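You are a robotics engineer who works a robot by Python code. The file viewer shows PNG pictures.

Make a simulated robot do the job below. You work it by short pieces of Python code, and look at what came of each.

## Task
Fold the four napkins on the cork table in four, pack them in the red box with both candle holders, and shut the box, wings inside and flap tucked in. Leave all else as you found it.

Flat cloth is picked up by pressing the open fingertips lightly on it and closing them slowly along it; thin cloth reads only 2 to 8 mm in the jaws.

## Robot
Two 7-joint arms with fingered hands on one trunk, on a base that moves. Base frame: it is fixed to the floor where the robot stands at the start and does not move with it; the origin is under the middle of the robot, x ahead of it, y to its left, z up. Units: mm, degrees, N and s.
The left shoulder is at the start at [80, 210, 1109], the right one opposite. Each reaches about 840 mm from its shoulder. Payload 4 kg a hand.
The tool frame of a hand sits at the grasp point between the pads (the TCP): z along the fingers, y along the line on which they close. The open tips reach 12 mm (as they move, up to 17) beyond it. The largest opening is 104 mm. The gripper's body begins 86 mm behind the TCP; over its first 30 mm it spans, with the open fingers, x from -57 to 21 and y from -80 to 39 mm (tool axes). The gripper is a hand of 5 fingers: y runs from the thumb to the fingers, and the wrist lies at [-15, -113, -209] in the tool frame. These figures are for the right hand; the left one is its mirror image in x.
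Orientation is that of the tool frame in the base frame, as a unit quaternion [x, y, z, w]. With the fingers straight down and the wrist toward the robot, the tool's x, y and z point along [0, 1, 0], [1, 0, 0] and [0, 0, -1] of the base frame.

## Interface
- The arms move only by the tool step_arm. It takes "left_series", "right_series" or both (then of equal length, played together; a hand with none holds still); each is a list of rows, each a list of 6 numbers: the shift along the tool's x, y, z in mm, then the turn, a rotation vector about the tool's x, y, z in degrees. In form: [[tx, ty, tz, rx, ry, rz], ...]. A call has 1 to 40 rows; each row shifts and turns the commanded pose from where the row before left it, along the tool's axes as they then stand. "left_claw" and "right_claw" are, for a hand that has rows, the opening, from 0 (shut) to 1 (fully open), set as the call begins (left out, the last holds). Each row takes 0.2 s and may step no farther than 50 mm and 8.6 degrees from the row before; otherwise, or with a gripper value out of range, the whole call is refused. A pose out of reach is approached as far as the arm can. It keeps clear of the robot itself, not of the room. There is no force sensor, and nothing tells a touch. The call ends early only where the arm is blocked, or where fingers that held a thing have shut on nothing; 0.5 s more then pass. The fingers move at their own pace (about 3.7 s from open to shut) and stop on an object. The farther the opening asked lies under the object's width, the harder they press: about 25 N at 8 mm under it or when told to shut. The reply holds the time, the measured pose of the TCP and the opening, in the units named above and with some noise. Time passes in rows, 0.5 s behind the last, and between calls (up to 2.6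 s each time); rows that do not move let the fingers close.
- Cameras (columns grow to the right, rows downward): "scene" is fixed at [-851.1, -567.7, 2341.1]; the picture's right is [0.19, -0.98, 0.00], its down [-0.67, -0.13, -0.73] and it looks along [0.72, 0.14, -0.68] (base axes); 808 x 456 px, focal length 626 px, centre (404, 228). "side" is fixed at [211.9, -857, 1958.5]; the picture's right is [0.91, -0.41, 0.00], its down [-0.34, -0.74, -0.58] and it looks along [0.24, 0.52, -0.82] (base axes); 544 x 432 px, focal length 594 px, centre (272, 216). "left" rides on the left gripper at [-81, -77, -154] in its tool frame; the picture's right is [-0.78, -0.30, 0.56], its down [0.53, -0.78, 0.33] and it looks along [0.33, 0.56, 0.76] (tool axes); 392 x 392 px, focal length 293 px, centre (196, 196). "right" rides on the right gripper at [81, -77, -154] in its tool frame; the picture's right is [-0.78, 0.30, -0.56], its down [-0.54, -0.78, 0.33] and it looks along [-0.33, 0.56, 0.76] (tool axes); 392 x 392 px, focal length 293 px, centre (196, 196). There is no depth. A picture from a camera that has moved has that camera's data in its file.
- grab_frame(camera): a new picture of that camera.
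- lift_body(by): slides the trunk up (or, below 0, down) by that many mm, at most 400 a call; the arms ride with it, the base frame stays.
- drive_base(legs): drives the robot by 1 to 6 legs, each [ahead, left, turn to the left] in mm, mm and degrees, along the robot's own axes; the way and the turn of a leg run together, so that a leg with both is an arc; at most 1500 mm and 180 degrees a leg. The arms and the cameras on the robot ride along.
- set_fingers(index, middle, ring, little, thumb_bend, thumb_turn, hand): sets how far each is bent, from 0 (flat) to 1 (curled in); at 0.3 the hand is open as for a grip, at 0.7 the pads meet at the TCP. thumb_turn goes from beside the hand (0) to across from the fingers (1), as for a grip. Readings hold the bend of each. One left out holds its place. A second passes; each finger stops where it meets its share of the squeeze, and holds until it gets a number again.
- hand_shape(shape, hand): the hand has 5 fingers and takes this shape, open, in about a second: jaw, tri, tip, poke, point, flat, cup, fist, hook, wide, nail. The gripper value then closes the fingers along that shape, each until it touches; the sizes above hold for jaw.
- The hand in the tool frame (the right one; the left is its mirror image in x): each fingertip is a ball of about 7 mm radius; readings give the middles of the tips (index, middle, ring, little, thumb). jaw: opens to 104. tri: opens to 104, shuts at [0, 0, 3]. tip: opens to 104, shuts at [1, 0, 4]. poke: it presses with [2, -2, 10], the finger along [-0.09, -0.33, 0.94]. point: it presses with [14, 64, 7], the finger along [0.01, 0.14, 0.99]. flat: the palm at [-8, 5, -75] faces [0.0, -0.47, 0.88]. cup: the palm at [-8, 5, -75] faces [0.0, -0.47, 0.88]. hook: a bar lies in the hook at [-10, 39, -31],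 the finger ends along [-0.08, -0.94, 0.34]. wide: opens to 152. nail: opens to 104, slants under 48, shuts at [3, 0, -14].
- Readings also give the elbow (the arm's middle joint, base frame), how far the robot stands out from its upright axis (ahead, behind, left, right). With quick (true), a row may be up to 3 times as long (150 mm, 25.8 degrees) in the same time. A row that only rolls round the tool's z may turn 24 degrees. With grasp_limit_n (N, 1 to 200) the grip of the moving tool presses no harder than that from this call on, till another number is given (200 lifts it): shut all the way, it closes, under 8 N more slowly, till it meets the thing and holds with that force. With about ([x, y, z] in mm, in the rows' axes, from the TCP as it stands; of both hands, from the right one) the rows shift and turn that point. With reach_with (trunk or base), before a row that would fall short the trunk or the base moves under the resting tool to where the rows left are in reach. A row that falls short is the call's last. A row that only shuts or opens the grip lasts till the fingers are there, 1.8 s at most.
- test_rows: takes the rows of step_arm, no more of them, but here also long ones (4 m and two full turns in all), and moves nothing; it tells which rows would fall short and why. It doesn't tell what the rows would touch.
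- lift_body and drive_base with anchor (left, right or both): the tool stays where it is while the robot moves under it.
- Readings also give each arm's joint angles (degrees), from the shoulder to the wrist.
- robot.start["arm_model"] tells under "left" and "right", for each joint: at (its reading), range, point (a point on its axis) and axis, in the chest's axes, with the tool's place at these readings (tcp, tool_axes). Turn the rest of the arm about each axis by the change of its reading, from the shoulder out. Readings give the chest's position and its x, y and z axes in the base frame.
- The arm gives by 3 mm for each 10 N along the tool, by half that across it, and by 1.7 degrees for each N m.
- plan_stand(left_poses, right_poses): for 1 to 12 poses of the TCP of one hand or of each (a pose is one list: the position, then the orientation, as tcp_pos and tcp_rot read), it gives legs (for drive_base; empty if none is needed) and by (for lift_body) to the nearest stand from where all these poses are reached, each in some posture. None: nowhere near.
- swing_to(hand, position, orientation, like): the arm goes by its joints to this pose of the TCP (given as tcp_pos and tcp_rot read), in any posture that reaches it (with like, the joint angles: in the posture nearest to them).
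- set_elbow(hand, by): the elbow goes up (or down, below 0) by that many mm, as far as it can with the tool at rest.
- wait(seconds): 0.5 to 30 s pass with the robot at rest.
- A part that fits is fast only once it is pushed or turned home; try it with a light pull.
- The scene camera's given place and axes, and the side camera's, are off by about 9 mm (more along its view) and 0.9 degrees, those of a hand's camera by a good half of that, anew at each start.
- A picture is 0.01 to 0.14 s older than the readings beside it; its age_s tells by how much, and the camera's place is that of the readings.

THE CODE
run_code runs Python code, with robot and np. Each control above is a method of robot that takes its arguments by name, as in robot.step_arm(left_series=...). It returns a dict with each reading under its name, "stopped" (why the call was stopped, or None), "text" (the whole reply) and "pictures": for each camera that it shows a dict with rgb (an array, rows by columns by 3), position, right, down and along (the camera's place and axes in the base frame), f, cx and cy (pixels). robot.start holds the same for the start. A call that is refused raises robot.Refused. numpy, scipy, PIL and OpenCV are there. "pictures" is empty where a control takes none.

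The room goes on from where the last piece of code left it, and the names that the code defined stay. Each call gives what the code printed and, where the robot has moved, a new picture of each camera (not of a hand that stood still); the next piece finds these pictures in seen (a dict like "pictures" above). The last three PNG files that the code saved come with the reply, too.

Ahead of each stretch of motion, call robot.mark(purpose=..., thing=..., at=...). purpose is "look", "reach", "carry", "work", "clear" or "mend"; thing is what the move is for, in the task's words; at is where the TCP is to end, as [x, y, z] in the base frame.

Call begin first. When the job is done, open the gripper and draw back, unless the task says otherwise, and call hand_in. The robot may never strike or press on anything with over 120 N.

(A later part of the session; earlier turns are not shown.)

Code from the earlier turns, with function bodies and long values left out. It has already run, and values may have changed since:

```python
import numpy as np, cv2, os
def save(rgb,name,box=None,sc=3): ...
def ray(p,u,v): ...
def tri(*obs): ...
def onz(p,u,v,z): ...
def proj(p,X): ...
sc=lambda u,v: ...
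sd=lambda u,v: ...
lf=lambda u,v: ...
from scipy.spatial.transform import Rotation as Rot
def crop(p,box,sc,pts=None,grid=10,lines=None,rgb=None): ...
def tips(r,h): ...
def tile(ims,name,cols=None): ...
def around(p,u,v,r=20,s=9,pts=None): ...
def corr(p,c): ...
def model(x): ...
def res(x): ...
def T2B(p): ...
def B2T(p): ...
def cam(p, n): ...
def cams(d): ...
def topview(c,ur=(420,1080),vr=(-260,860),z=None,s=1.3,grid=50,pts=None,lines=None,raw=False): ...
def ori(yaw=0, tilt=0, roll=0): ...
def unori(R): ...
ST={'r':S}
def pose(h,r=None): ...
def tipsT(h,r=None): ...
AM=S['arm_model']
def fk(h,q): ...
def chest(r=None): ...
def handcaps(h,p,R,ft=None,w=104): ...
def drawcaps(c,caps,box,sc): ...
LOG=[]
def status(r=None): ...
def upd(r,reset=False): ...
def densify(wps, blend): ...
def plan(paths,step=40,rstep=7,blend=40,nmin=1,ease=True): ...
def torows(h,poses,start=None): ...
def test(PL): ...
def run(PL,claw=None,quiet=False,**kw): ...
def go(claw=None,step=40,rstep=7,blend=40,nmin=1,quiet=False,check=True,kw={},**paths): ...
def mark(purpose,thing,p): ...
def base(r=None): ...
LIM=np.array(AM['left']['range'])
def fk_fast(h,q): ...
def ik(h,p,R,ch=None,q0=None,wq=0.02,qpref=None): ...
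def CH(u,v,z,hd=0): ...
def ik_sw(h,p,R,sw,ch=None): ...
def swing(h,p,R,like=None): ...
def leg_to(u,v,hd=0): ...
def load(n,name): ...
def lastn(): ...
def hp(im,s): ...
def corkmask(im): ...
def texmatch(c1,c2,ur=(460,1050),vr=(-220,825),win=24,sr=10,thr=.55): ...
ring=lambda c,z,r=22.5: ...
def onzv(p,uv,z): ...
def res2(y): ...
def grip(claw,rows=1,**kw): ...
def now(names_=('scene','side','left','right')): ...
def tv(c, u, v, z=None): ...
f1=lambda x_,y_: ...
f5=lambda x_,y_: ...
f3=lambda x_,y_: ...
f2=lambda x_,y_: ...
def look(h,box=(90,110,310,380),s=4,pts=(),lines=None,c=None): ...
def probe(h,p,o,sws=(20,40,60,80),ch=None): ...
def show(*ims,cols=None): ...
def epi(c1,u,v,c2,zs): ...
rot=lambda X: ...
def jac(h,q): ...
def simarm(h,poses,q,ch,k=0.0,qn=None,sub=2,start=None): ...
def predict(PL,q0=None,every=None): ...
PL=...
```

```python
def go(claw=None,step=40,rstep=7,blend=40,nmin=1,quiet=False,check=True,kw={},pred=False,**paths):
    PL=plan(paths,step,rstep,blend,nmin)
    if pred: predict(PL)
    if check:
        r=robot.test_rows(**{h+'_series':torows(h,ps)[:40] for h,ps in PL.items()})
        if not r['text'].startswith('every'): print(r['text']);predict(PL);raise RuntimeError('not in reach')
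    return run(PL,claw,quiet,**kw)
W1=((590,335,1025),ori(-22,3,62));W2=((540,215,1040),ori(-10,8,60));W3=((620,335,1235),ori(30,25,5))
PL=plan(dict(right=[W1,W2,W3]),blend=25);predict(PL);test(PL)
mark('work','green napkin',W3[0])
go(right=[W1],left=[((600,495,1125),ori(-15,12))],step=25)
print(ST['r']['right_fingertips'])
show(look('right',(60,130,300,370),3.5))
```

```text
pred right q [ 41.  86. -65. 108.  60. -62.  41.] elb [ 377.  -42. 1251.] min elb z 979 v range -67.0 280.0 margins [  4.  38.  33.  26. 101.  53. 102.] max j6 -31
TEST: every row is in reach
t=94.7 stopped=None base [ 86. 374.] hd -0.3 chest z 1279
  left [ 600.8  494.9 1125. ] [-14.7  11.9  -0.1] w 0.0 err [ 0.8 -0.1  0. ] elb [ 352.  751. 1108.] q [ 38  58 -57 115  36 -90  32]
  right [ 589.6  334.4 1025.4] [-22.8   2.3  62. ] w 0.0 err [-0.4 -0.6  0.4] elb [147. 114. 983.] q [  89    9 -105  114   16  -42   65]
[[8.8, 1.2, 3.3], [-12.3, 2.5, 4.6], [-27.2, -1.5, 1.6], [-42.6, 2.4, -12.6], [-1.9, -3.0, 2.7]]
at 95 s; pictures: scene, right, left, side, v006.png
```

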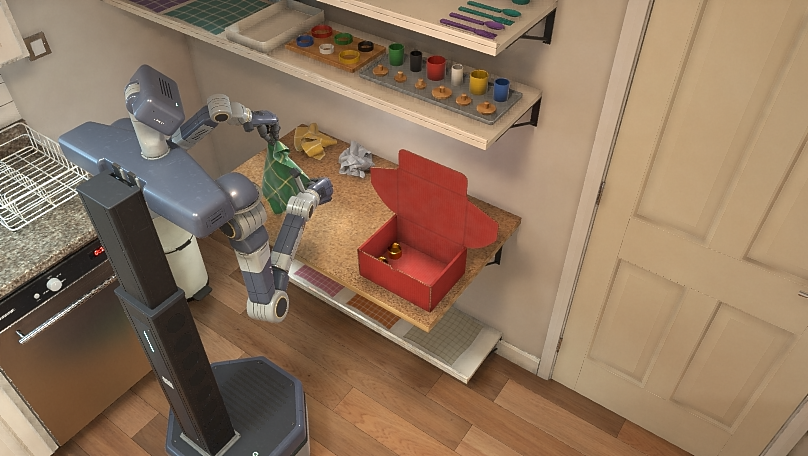

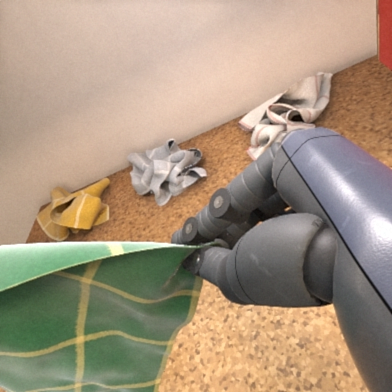

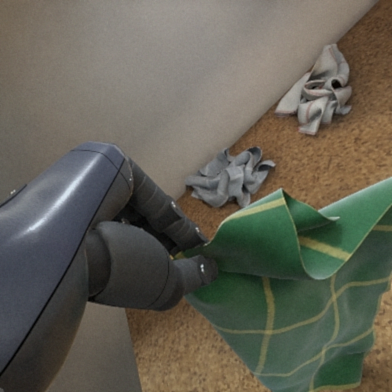

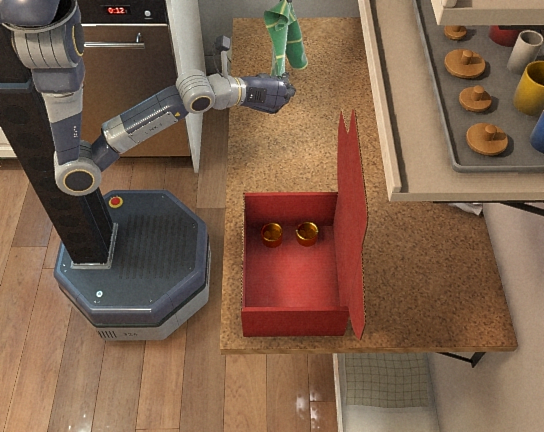

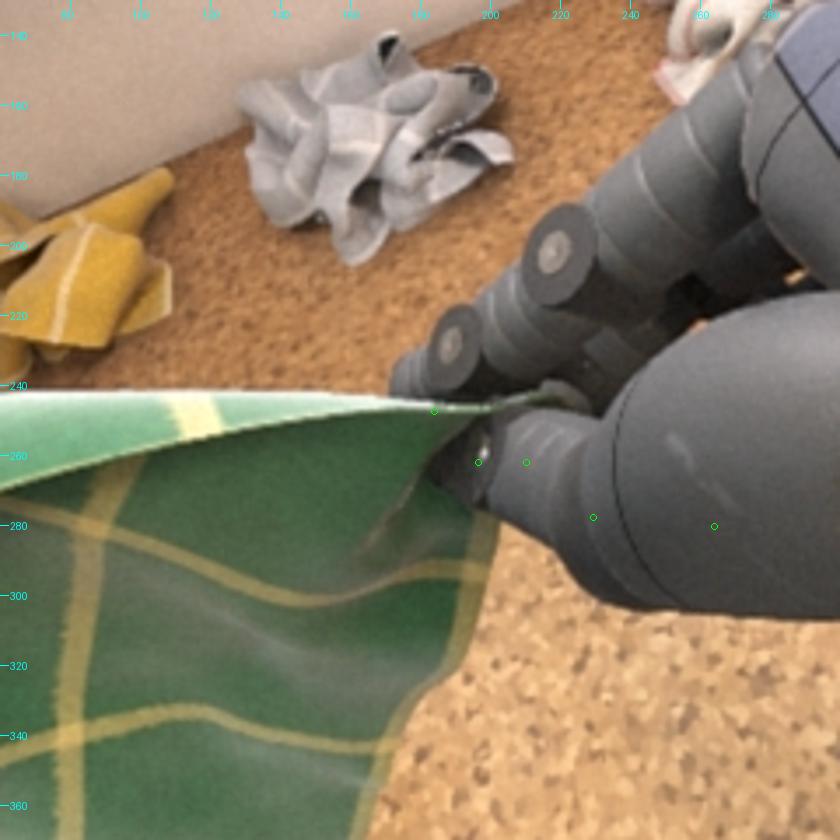

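```python
WR=[((575,270,1070),ori(-5,8,50)),((620,335,1235),ori(30,25,5))]
WL=[((580,570,1110),ori(-5,12,-20)),((560,590,1030),ori(0,10,-55))]
PL=plan(dict(right=WR,left=WL),blend=50,step=30);q=predict(PL)
if q['right'][1]>0 and test(PL):
    r=grip({'left':32/104})
    run(PL)
    r=upd(robot.wait(seconds=1))
    Cn=now()
    show(crop(Cn['left'],(130,60,392,392),2.8,grid=20),crop(Cn['side'],(240,0,350,140),6.5),crop(Cn['scene'],(275,115,345,235),7.5))
```

```text
pred right q [ 37.  79. -59. 108.  56. -69.  36.] elb [ 386.  -23. 1211.] min elb z 983 v range -32.0 117.0 margins [ 22.  45.  49.  29. 108.  46. 114.] max j6 -45
 pred left q [ 74.  13. -46. 106.  67. -76.   7.] elb [169. 646. 983.] min elb z 983 v range 646.0 761.0 margins [ 33.  68.  91.  29.  97.  26. 140.] max j6 -76
TEST: every row is in reach
t=97.0 stopped=None base [ 86. 374.] hd -0.3 chest z 1279
  left [ 600.8  494.9 1125.4] [-14.6  12.   -0. ] w 31.3 err [ 0.8 -0.1  0.4] elb [ 353.  750. 1109.] q [ 38  58 -57 115  36 -90  32]
  right [ 589.6  334.5 1025.2] [-22.8   2.3  62. ] w 0.0 err [-0.4 -0.5  0.2] elb [146. 115. 983.] q [  89    9 -105  114   16  -42   65]
{'left': [[-6.0, 23.8, 4.6], [10.3, 22.9, 4.0], [27.8, 22.7, 0.0], [43.2, 24.9, -11.7], [0.4, -23.6, 3.2]]}
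t=100.1 stopped=None base [ 86. 374.] hd -0.3 chest z 1278
  left [ 560.8  589.6 1029.8] [ -0.1  10.3 -55. ] w 31.3 err [ 0.8 -0.4 -0.2] elb [168. 641. 983.] q [ 74  13 -45 106  67 -77   7]
  right [ 619.7  334.1 1235.8] [30.1 24.9  5.3] w 0.0 err [-0.3 -0.9  0.8] elb [ 387.  -25. 1212.] q [ 37  79 -58 108  56 -69  36]
at 101 s; pictures: scene, right, left, side, v007.png
```

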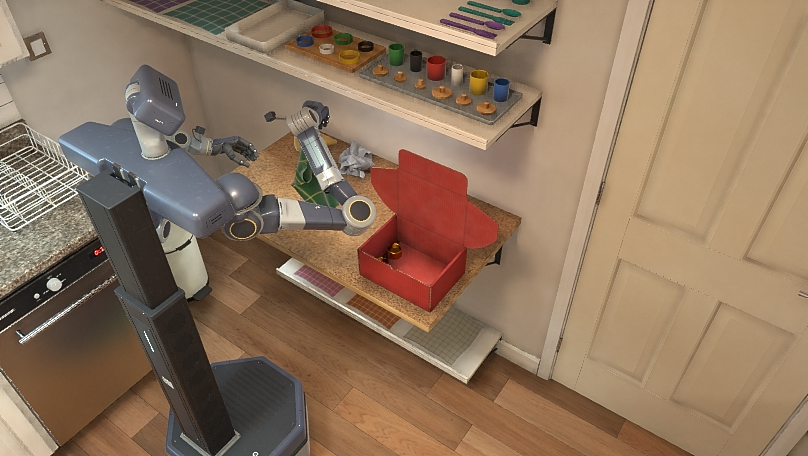

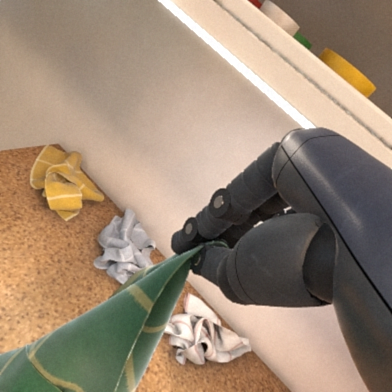

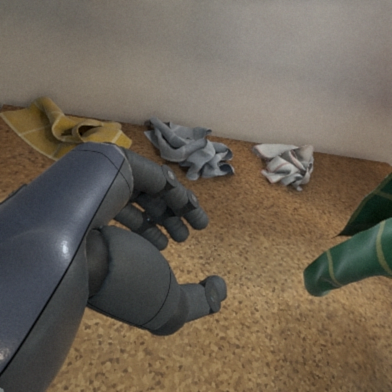

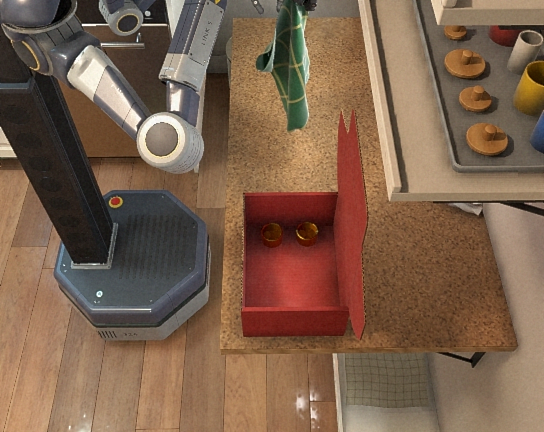

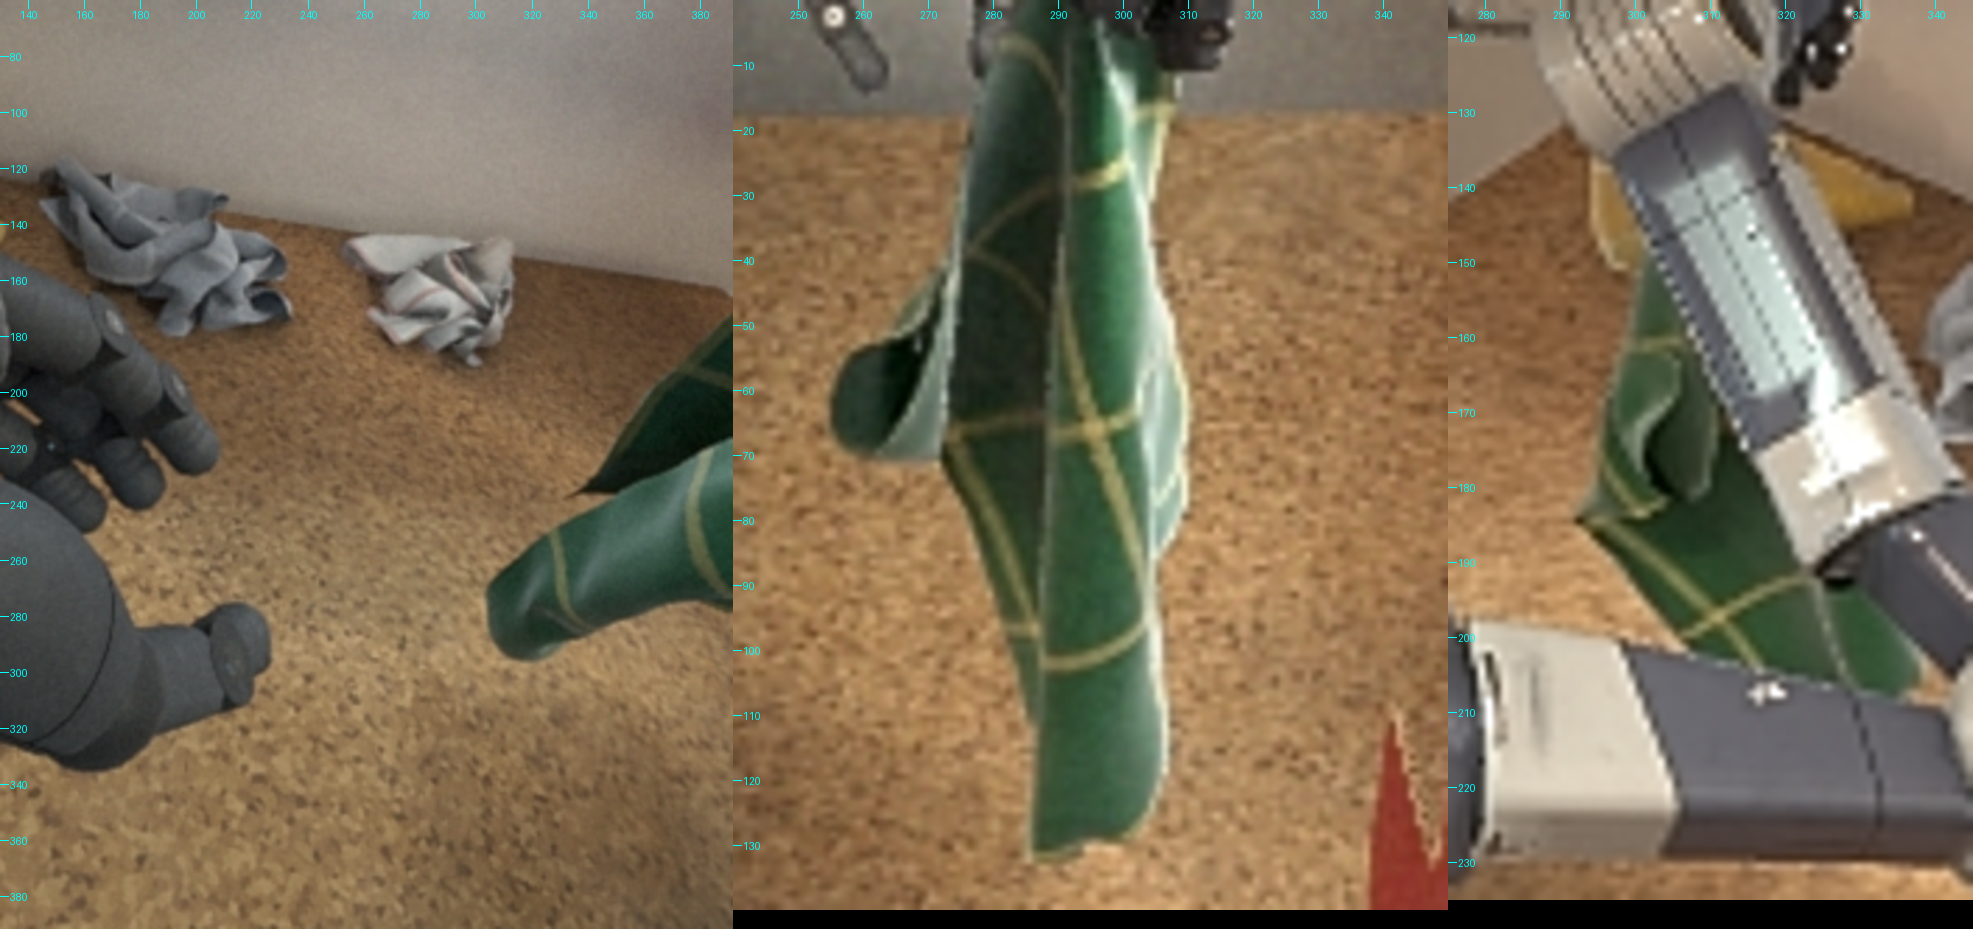

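```python
r=upd(robot.wait(seconds=1.5))
Cn=now()
show(crop(Cn['left'],(270,140,392,330),4.8,grid=20),crop(Cn['side'],(240,0,330,140),6.5),crop(Cn['scene'],(275,115,345,235),7.5))
show(crop(Cn['right'],(0,220,240,392),5,grid=20))
```

```text
at 105 s; pictures: scene, side, v008.png, v009.png
```

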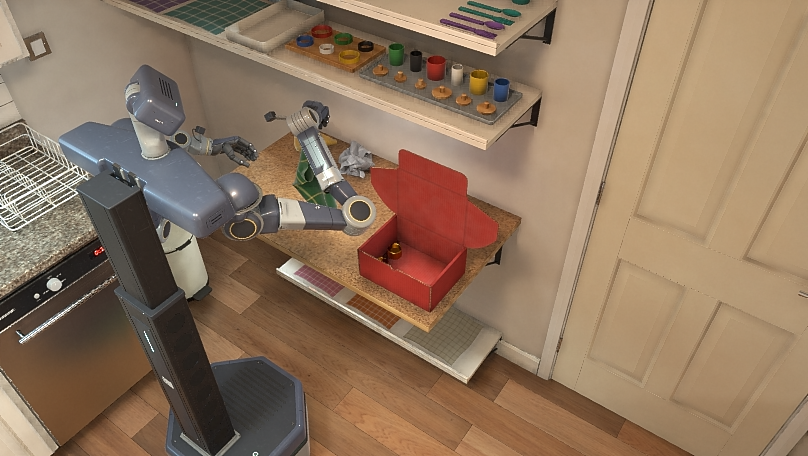

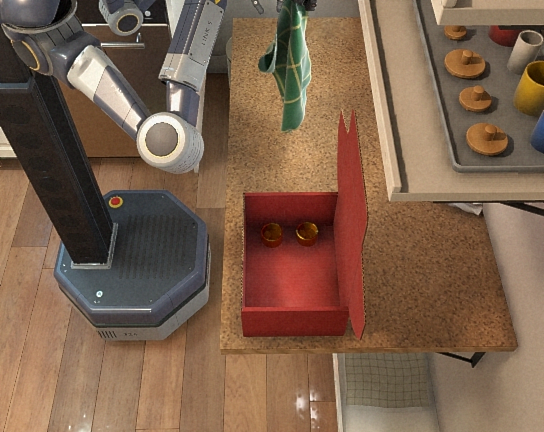

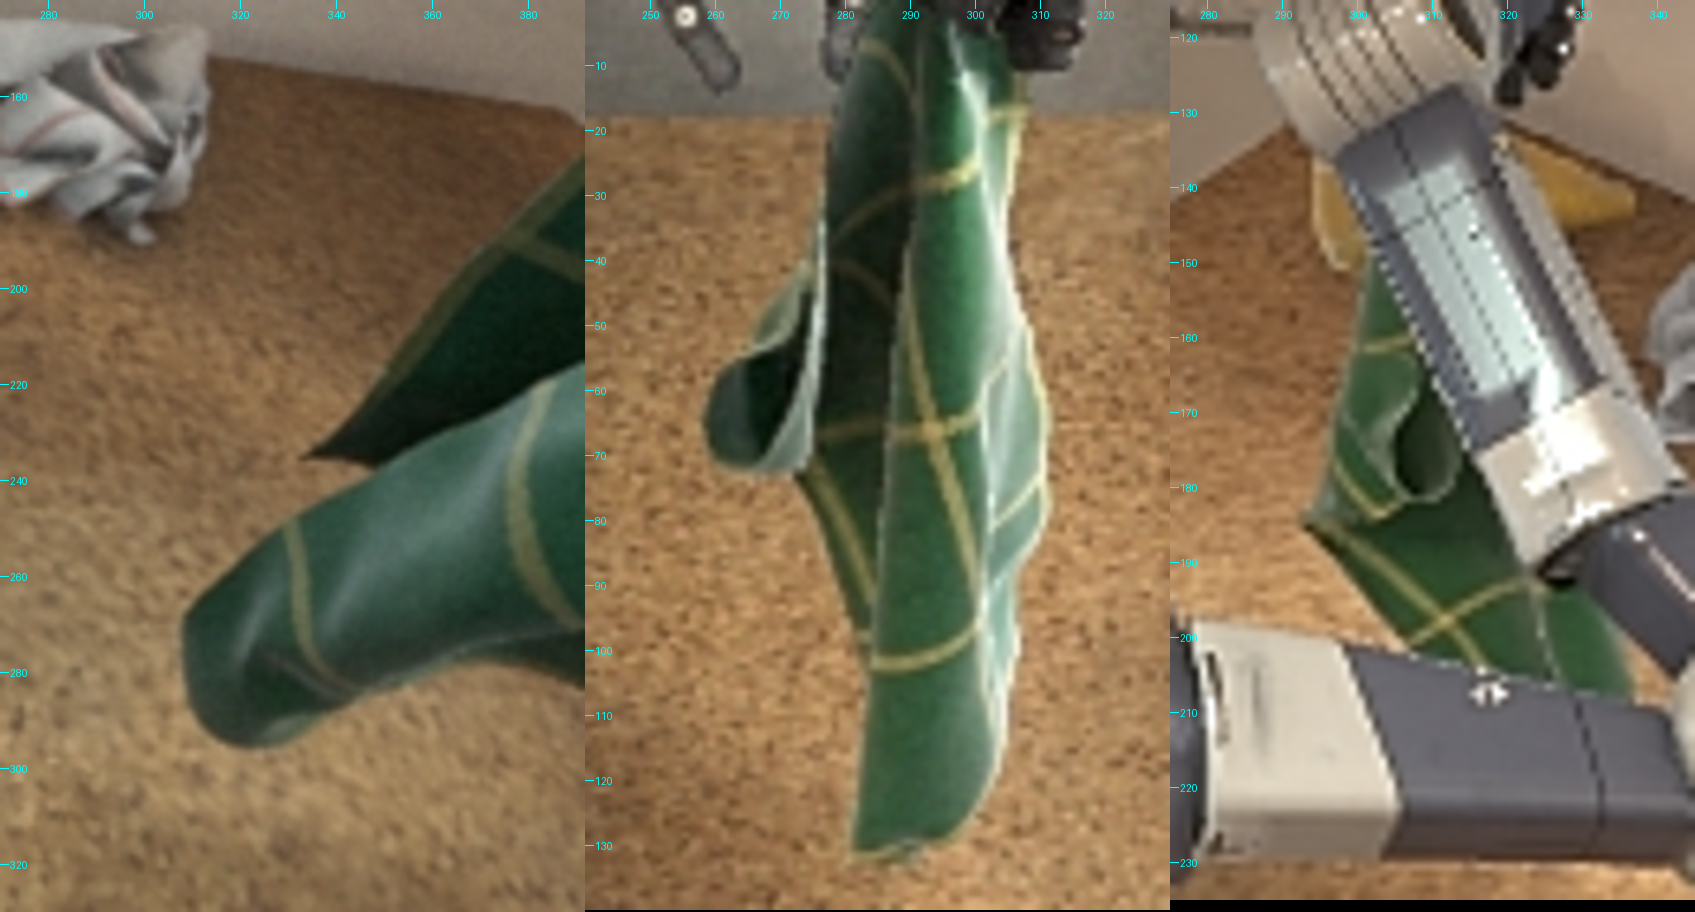

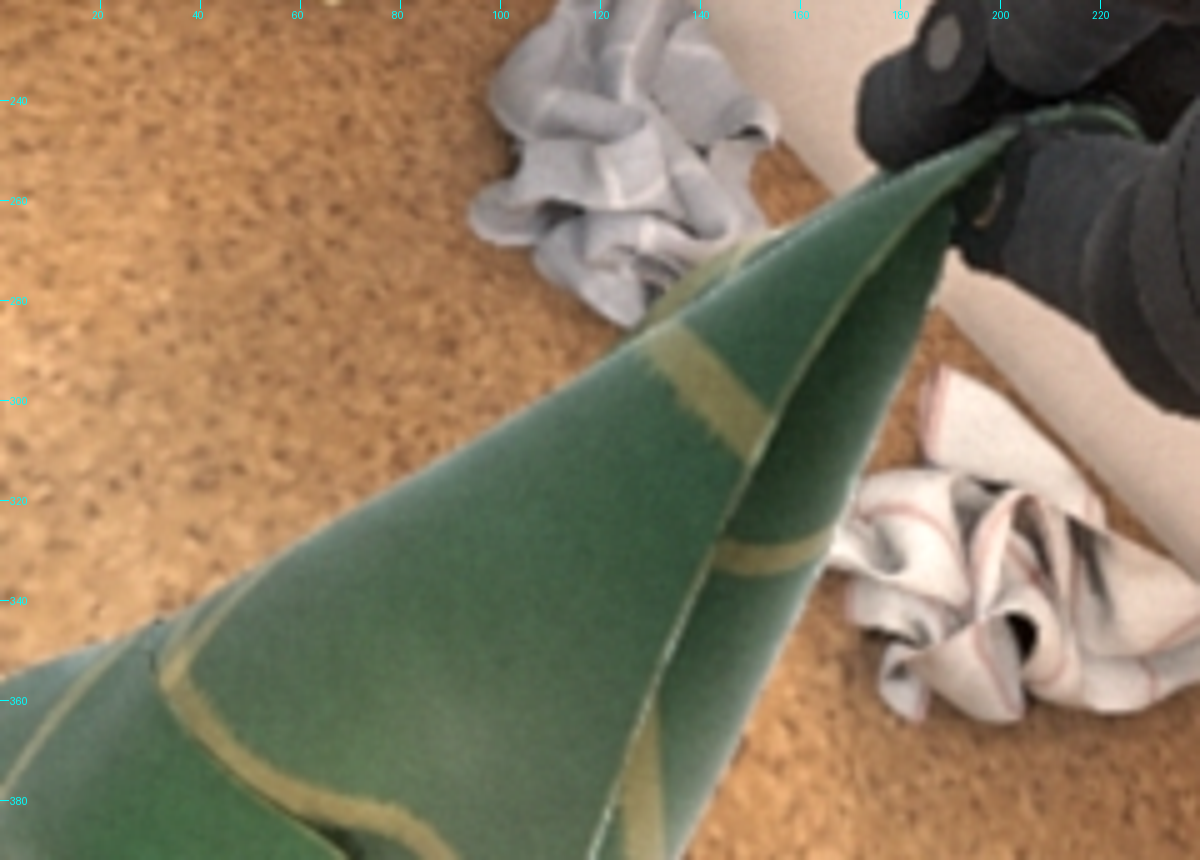

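```python
Rr,Sd,Sc,Lf=Cn['right'],Cn['side'],Cn['scene'],Cn['left']
print('a',tri((Lf,333,235),(Sc,293,184.5)))
print('b',tri((Lf,310,285),(Sc,293,184.5)))
for z in (900,920,940,960,980):
    X=onz(Lf,333,235,z);print(X,proj(Sd,X),proj(Sc,X),proj(Rr,X),np.linalg.norm(X-pose('right')[0]))
for z in (1000,1020,1040):
    X=onz(Lf,373,190,z);print(X,proj(Sd,X),proj(Sc,X),proj(Rr,X),np.linalg.norm(X-pose('right')[0]))
print('curl',tri((Sd,265,72),(Sc,309,182)))
print('tip',tri((Sd,282,132),(Sc,330,215)),onz(Sd,282,132,825))
```

```text
a (array([595.8, 423.8, 988.7]), [12.5, 12.5])
b (array([586.2, 438.2, 960.1]), [13.5, 13.5])
[684.  298.6 900. ] [322.34 128.12] [341.24 200.85] [ 94.71 396.32] 343.2593060347182
[667.8 324.4 920. ] [315.55 114.56] [332.17 196.22] [ 78.08 385.46] 319.09216714780825
[651.5 350.3 940. ] [308.71 100.92] [322.96 191.55] [ 59.44 373.37] 297.4317807199094
[635.2 376.2 960. ] [301.85  87.26] [313.64 186.82] [ 38.54 359.82] 278.89875802761776
[618.9 402.  980. ] [294.98  73.59] [304.24 182.05] [ 15.   344.59] 264.12652128065173
[ 680.1  310.1 1000. ] [323.4   94.14] [335.75 177.93] [119.66 362.29] 244.11546495352
[ 655.   349.2 1020. ] [312.05  75.8 ] [321.67 172.97] [ 87.77 343.75] 218.67347979159976
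[ 630.   388.4 1040. ] [300.84  57.59] [307.43 167.93] [ 50.26 321.78] 202.9145393329402
curl (array([ 547.2,  302.9, 1073.3]), [0.1, 0.1])
tip (array([585.5, 264.6, 923.5]), [0.5, 0.5]) [589.  356.7 825. ]
at 105 s; pictures: none, as the robot has not moved
```

```python
Lf0=now(['left'])['left']
Rg=ori(-10,5,-62)
mark('reach','green napkin',(641,360,965))
go(left=[((655,505,1045),Rg)],step=25,pred=True)
Cn=now()
show(crop(Lf0,(270,140,392,330),4.5,grid=20),crop(Cn['left'],(150,100,392,392),3.4,grid=20))
```

```text
pred left q [ 47.  37. -46.  80.  84. -64.  10.] elb [ 273.  720. 1029.] min elb z 984 v range 654.0 720.0 margins [ 36.  81. 100.  43.  80.  40. 160.] max j6 -64
t=108.2 stopped=None base [ 86. 374.] hd -0.3 chest z 1279
  left [ 655.8  504.9 1045.7] [-10.1   5.3 -62. ] w 31.3 err [ 0.8 -0.1  0.7] elb [ 271.  718. 1029.] q [ 47  36 -46  80  84 -64  10]
  right [ 619.9  334.2 1235.2] [30.  25.   4.9] w 0.0 err [-0.1 -0.8  0.2] elb [ 387.  -25. 1213.] q [ 37  79 -59 108  56 -69  36]
at 108 s; pictures: scene, left, side, v010.png
```

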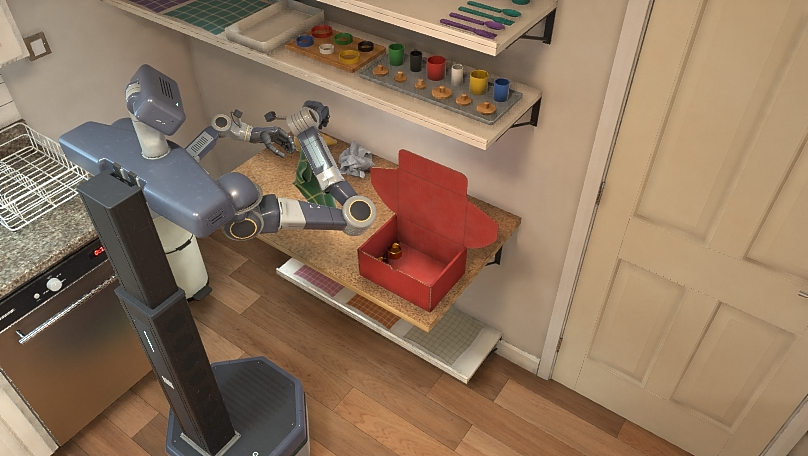

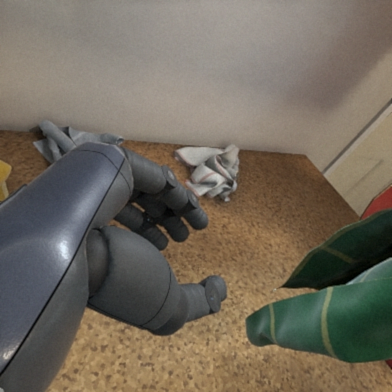

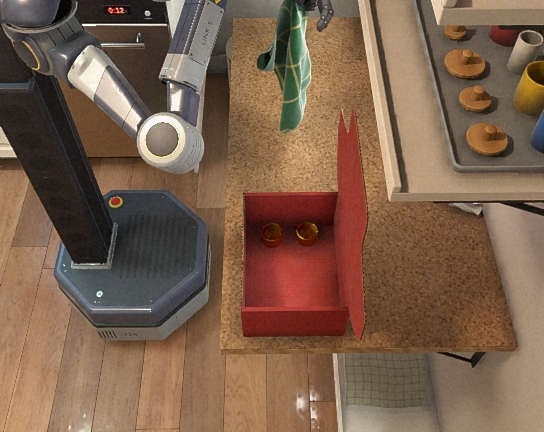

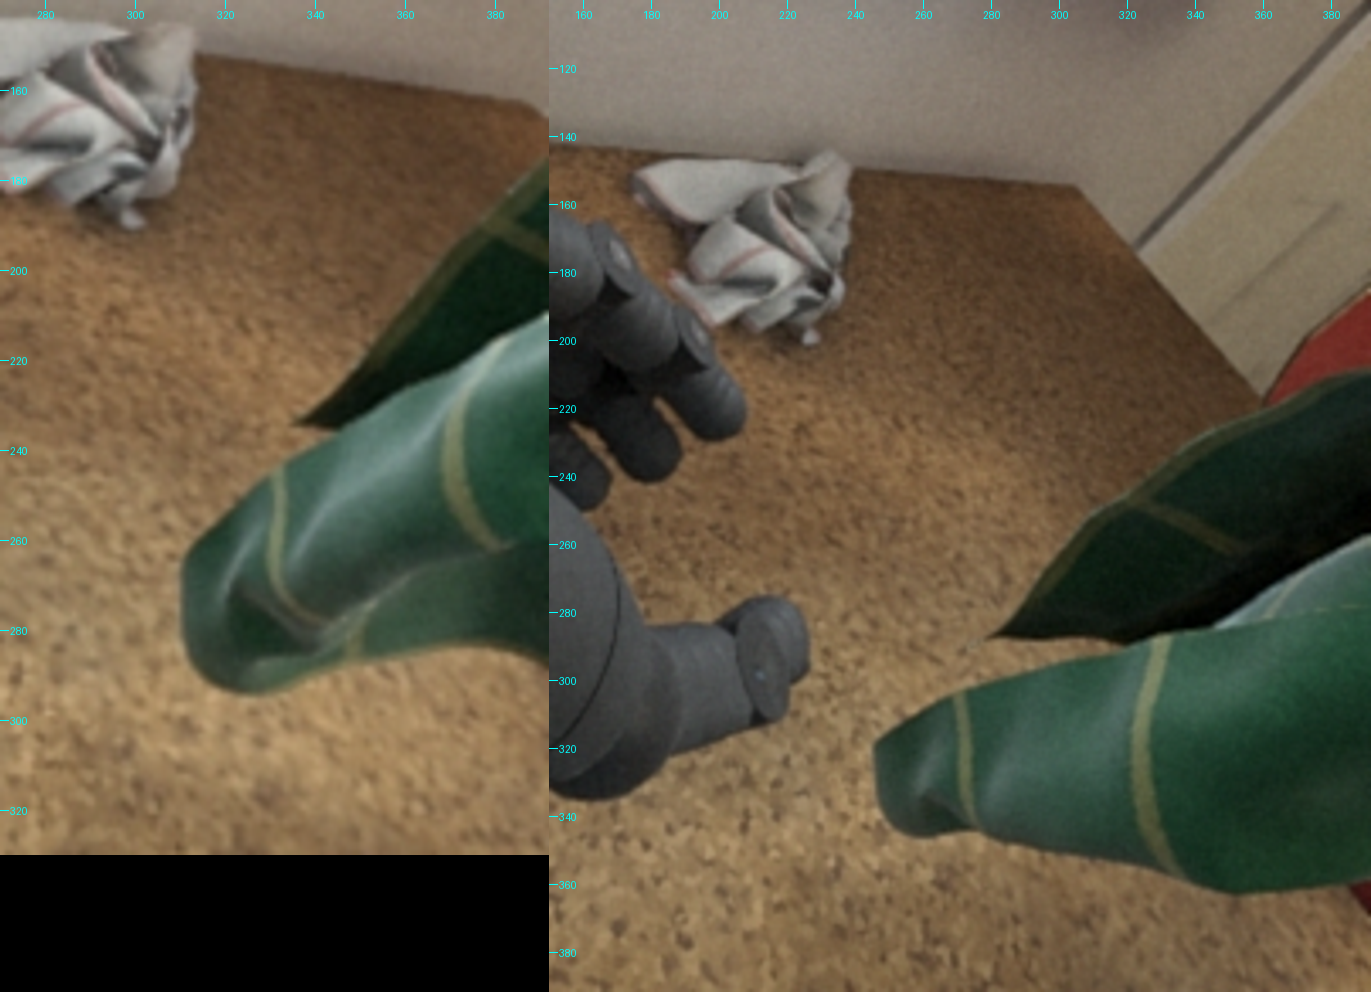

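```python
Lf=Cn['left']
print('corner',tri((Lf0,334,234),(Lf,272,291)))
print('cross',tri((Lf0,378,189),(Lf,321,247)))
print('lobe',tri((Lf0,311,268),(Lf,246,320)))
fr=[]
for i in range(6):
    r=upd(robot.wait(seconds=0.5));c=now(['left','side']);fr.append((r['clock'],c))
print([f[0] for f in fr])
show(*[crop(f[1]['left'],(235,200,392,370),3.6,grid=20) for f in fr],cols=3)
show(*[crop(f[1]['side'],(250,0,320,140),4.5,grid=20) for f in fr])
```

```text
corner (array([641.9, 366.3, 953.6]), [0.7, 0.7])
cross (array([ 648.6,  354.2, 1027.1]), [0.5, 0.5])
lobe (array([635.6, 360.1, 885.2]), [1.1, 1.1])
[109.1, 109.6, 110.1, 110.6, 111.1, 111.6]
at 112 s; pictures: scene, side, v011.png, v012.png
```

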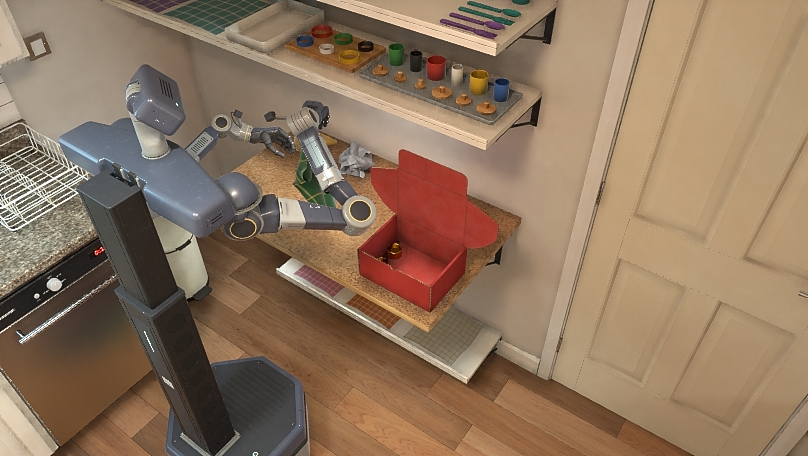

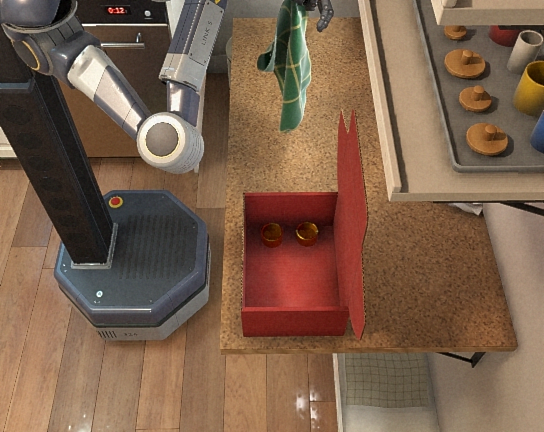

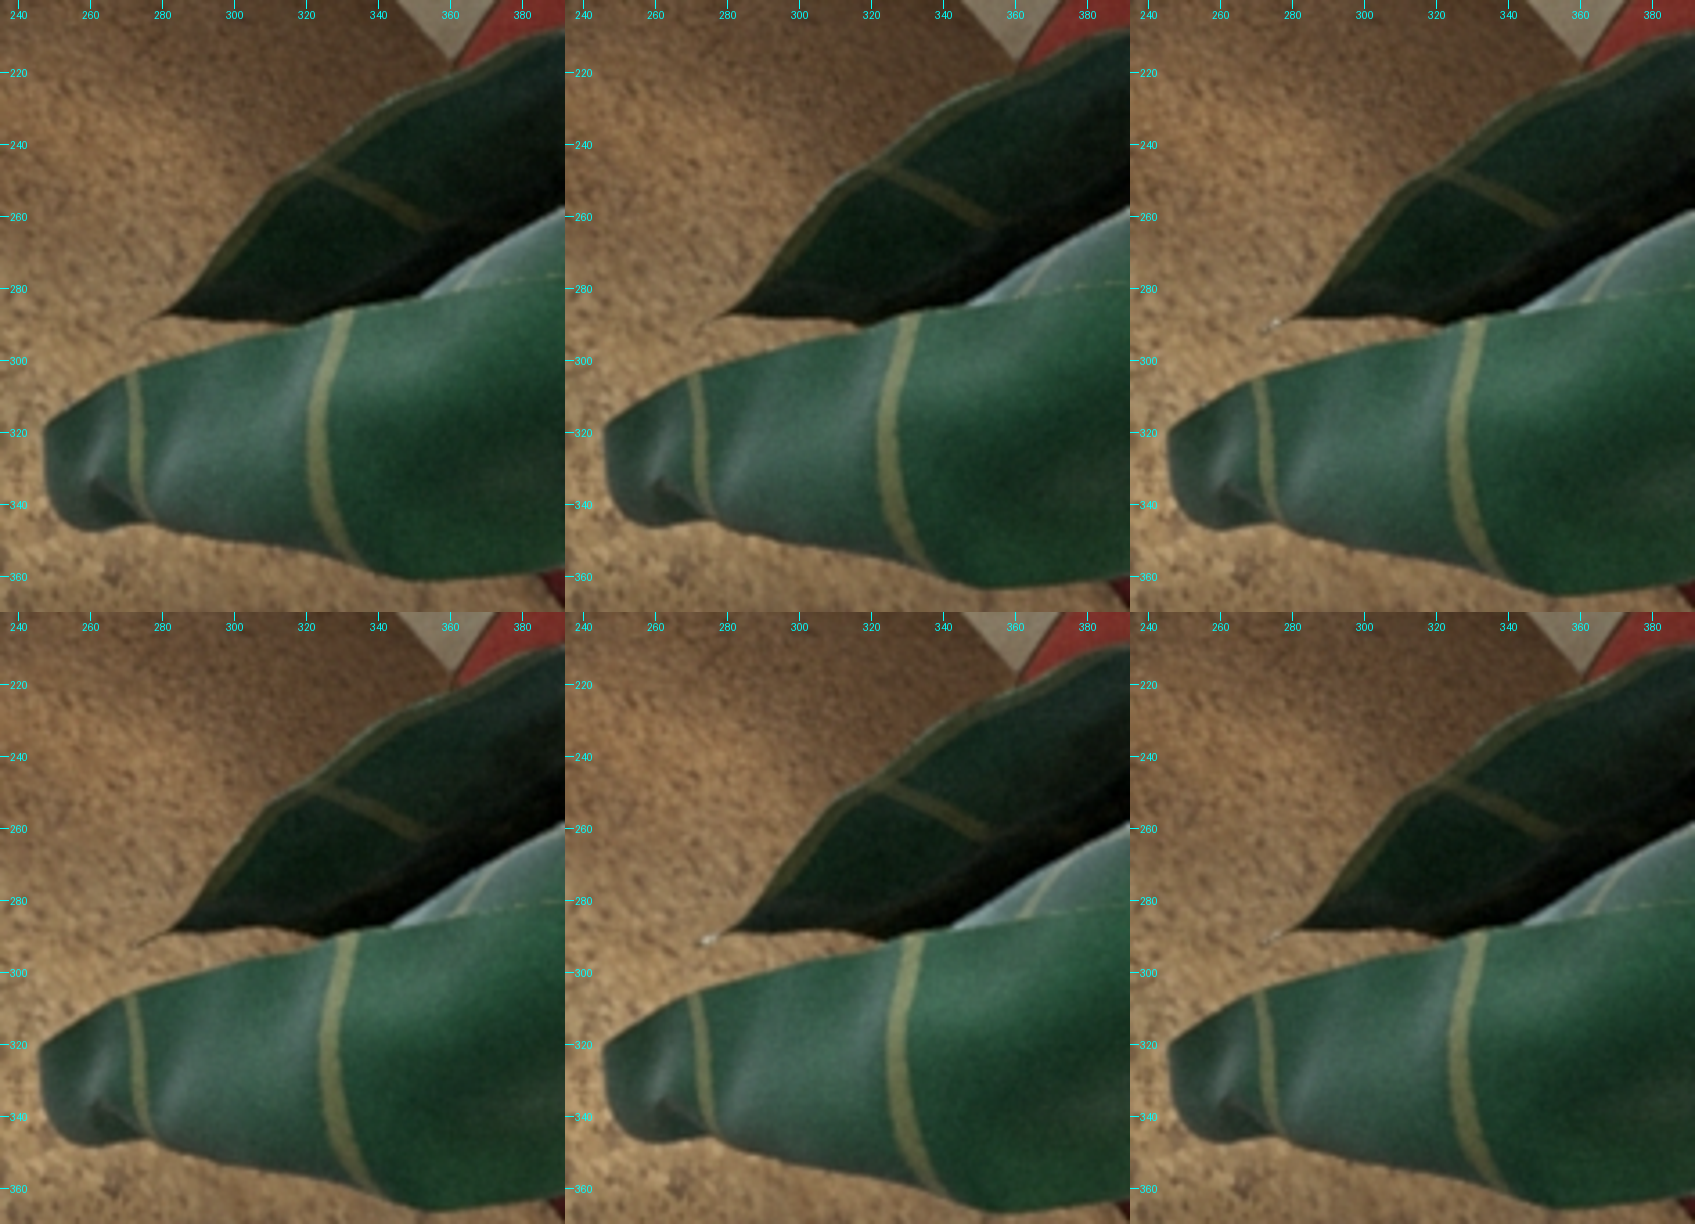

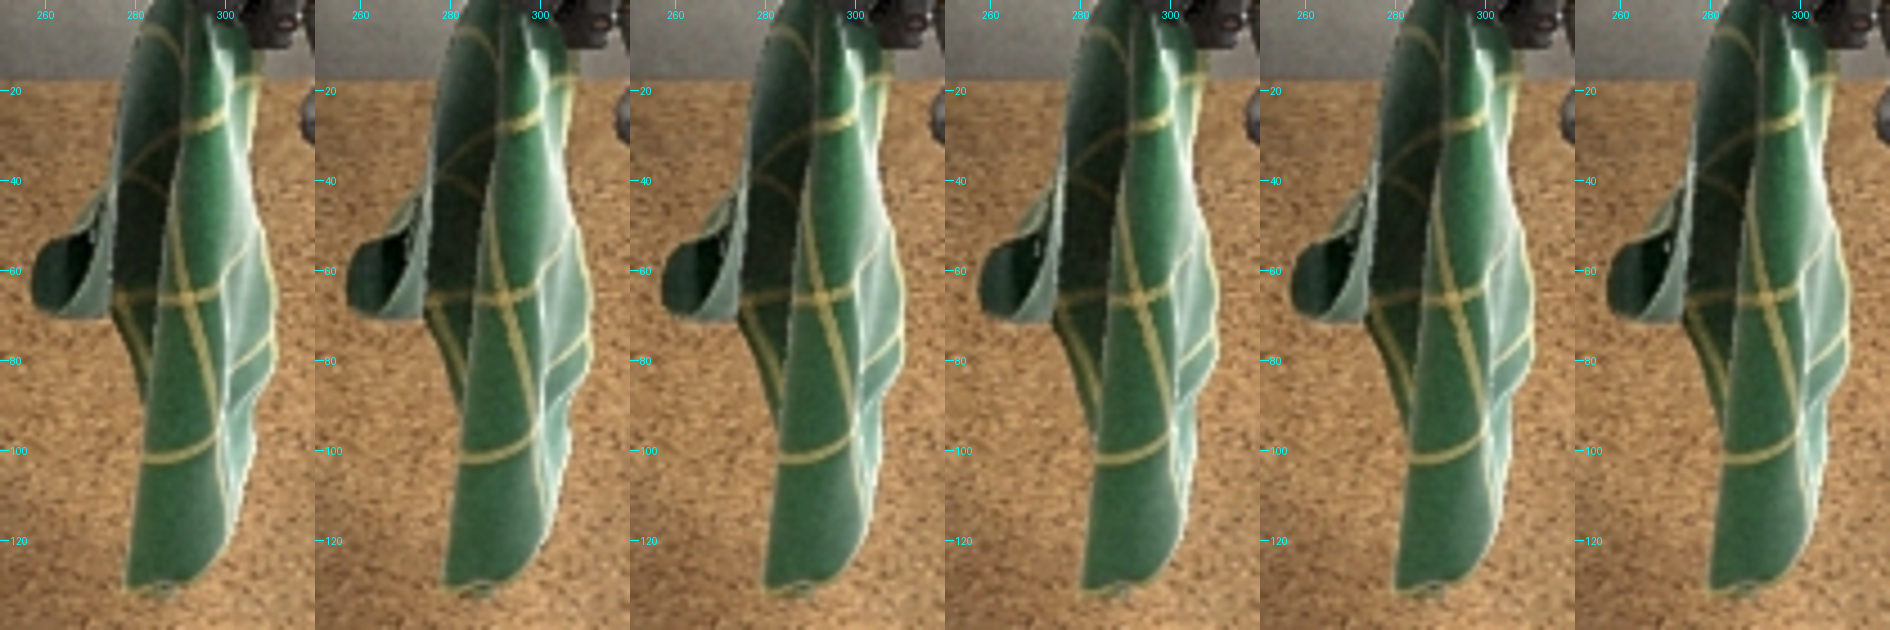

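```python
Lf=now(['left'])['left']
def vplane(c,a,b):
    n=np.cross(ray(c,*a)[1],ray(c,*b)[1]);return n/np.linalg.norm(n)
def unit(v): v=np.array(v,float);return v/np.linalg.norm(v)
cor=np.array([641.5,366.3,953.6]);e1=unit([6.7,-12,73.5])
d=unit(np.cross(vplane(Lf,(321,248),(354,263)),e1));print('stripe dir',d)
d2=unit(np.cross(vplane(Lf,(321,248),(354,263)),vplane(Lf0,(378,189),(392,197))));print(d2,d2@e1)
d3=unit(np.cross(vplane(Lf,(274,291),(322,290)),e1));print('edge dir',d3)
for z in (900,930,960,990,1020,1050,1080):print(z,onz(Lf,332,288,z),onz(Lf,272,305,z),onz(Lf,247,320,z))
print(tri((Lf,332,288),(Lf0,381,216)),tri((Lf,272,305),(Lf0,333,243)))
```

```text
stripe dir [0.46 0.88 0.1 ]
[-0.41 -0.9  -0.15] -0.03787125909053498
edge dir [0.14 0.98 0.15]
900 [633.8 195.4 900. ] [639.6 324.6 900. ] [633.3 372.6 900. ]
930 [628.6 238.9 930. ] [633.7 354.6 930. ] [628.1 397.5 930. ]
960 [623.3 282.4 960. ] [627.9 384.6 960. ] [622.9 422.5 960. ]
990 [618.  325.9 990. ] [622.  414.5 990. ] [617.7 447.4 990. ]
1020 [ 612.8  369.4 1020. ] [ 616.1  444.5 1020. ] [ 612.5  472.4 1020. ]
1050 [ 607.5  412.9 1050. ] [ 610.3  474.4 1050. ] [ 607.3  497.3 1050. ]
1080 [ 602.3  456.3 1080. ] [ 604.4  504.4 1080. ] [ 602.1  522.2 1080. ]
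(array([ 612.6,  372.9, 1021.5]), [0.9, 0.9]) (array([629.3, 375. , 951.7]), [0.9, 0.9])
at 112 s; pictures: none, as the robot has not moved
```

```python
e2=unit([-0.25,-0.96,-0.13]);Rg=ori(-12,0,-64)
pg=cor+19*e1+16*e2+Rg.apply([0,8,0]);print(pg)
go(left=[(pg-Rg.apply([0,-4,90]),Rg),(pg-Rg.apply([0,0,42]),Rg)],step=22,claw={'left':27/104},pred=True)
Cn=now(['left','side'])
tt=tipsT('left')+Rg.apply([0,0,42])
show(look('left',(150,170,330,350),5.5,list(tt)+[cor],c=Cn['left']),crop(Cn['side'],(250,20,340,140),8,[cor]))
```

```text
[647.03 346.24 970.2 ]
 pred left q [ 31.  35. -49.  70.  85. -52.   7.] elb [ 299.  683. 1025.] min elb z 1025 v range 683.0 718.0 margins [ 61.  86.  98.  68.  76.  52. 162.] max j6 -52
t=113.5 stopped=None base [ 86. 374.] hd -0.3 chest z 1279
  left [655.8 382.7 988.2] [-12.3   0.5 -64. ] w 25.8 err [ 0.9 -0.5 -0.4] elb [ 296.  680. 1025.] q [ 31  34 -48  71  85 -53   6]
  right [ 619.7  333.8 1235.3] [30.  25.   4.9] w 0.0 err [-0.3 -1.2  0.3] elb [ 387.  -25. 1213.] q [ 37  79 -59 108  56 -69  36]
at 114 s; pictures: scene, left, side, v013.png
```

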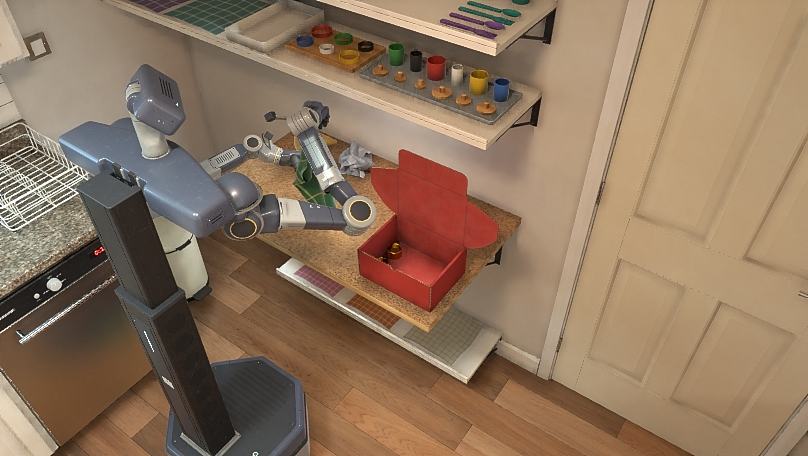

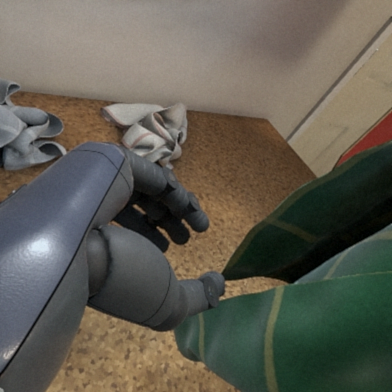

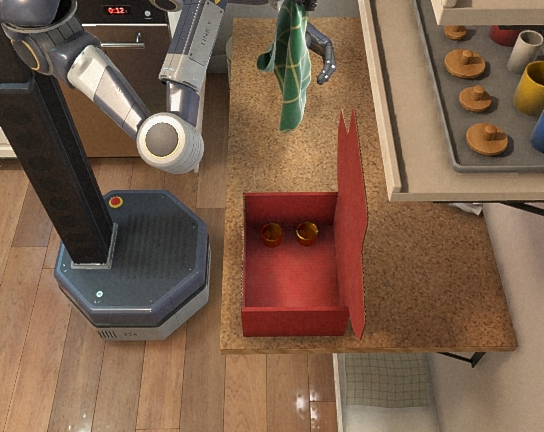

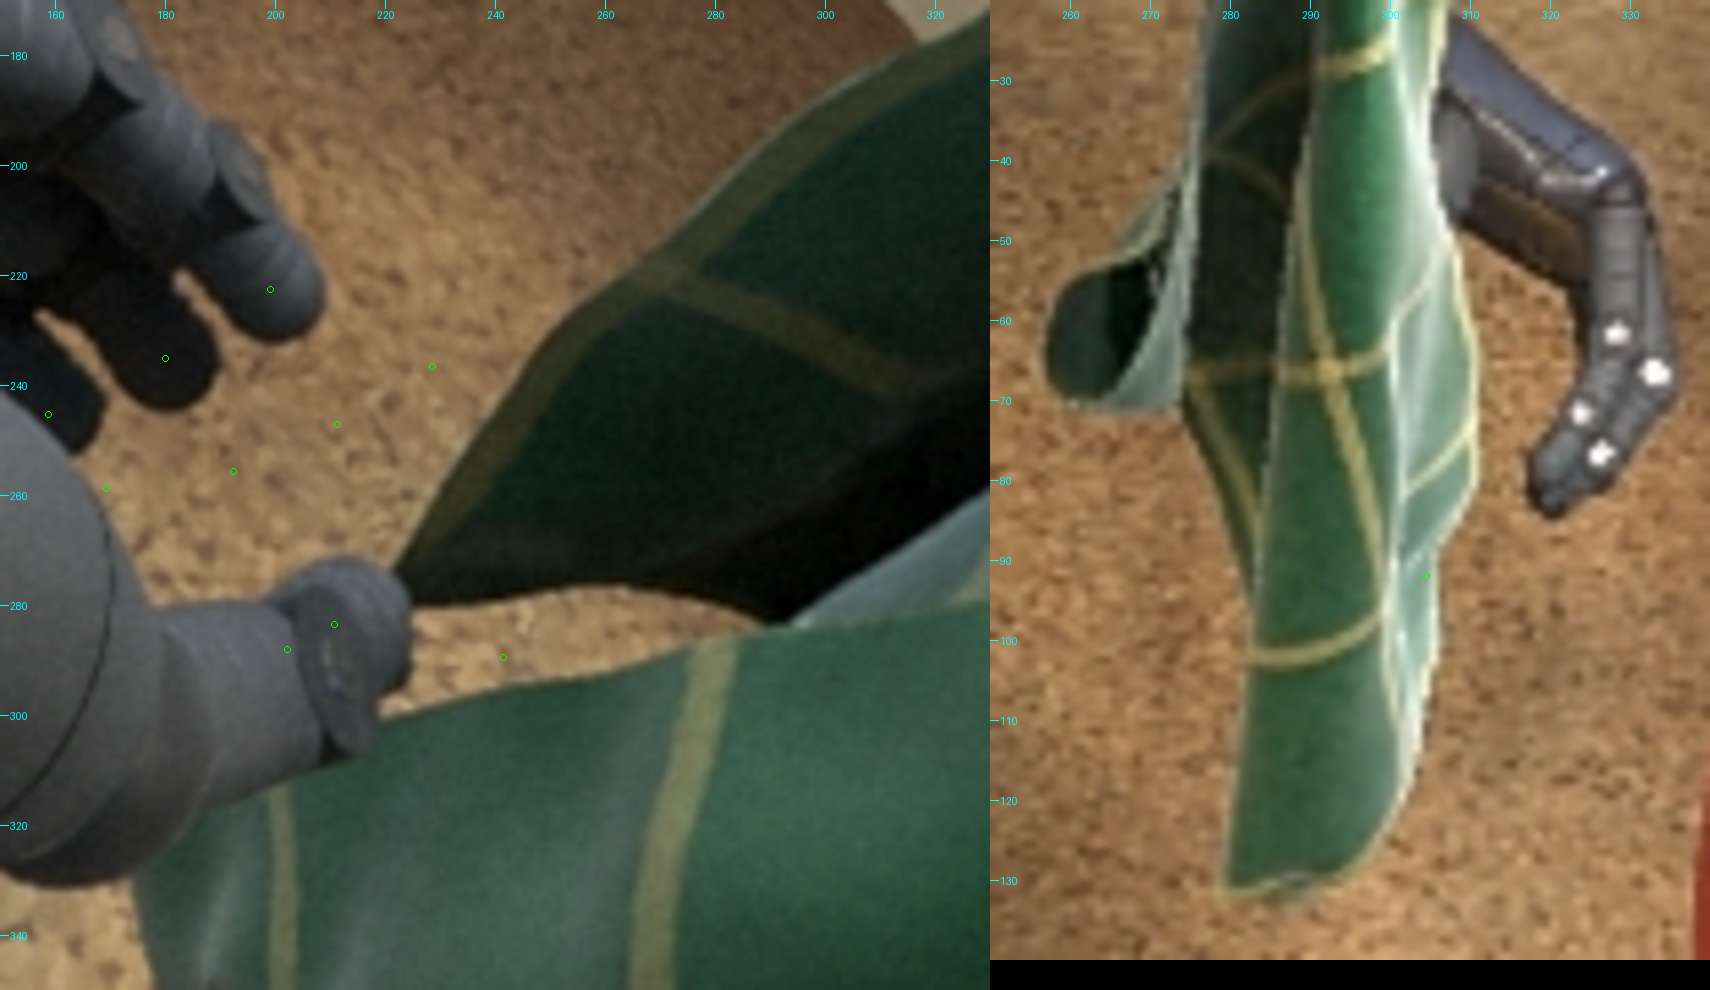

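```python
pg2=pg+Rg.apply([0,0,6])
go(left=[(pg2,Rg)],step=14,quiet=True)
a=look('left',(140,170,310,340),5)
r=grip({'left':0},grasp_limit_n=10)
b=look('left',(140,170,310,340),5)
show(a,b)
```

```text
t=117.0 stopped=None base [ 86. 374.] hd -0.3 chest z 1279
  left [646.8 340.5 967.6] [-12.3   0.5 -64. ] w 0.0 err [ 0.8 -0.5  0. ] elb [ 295.  667. 1020.] q [ 27  33 -51  70  84 -46   7]
  right [ 619.8  333.9 1235.2] [30.  25.   4.9] w 0.0 err [-0.2 -1.1  0.2] elb [ 387.  -25. 1213.] q [ 37  79 -59 108  56 -69  36]
{'left': [[-6.1, 4.7, 5.1], [11.3, 2.0, 3.1], [27.7, 0.5, 0.0], [43.5, 1.5, -12.1], [0.9, -6.2, 3.3]]}
at 117 s; pictures: scene, left, side, v014.png
```

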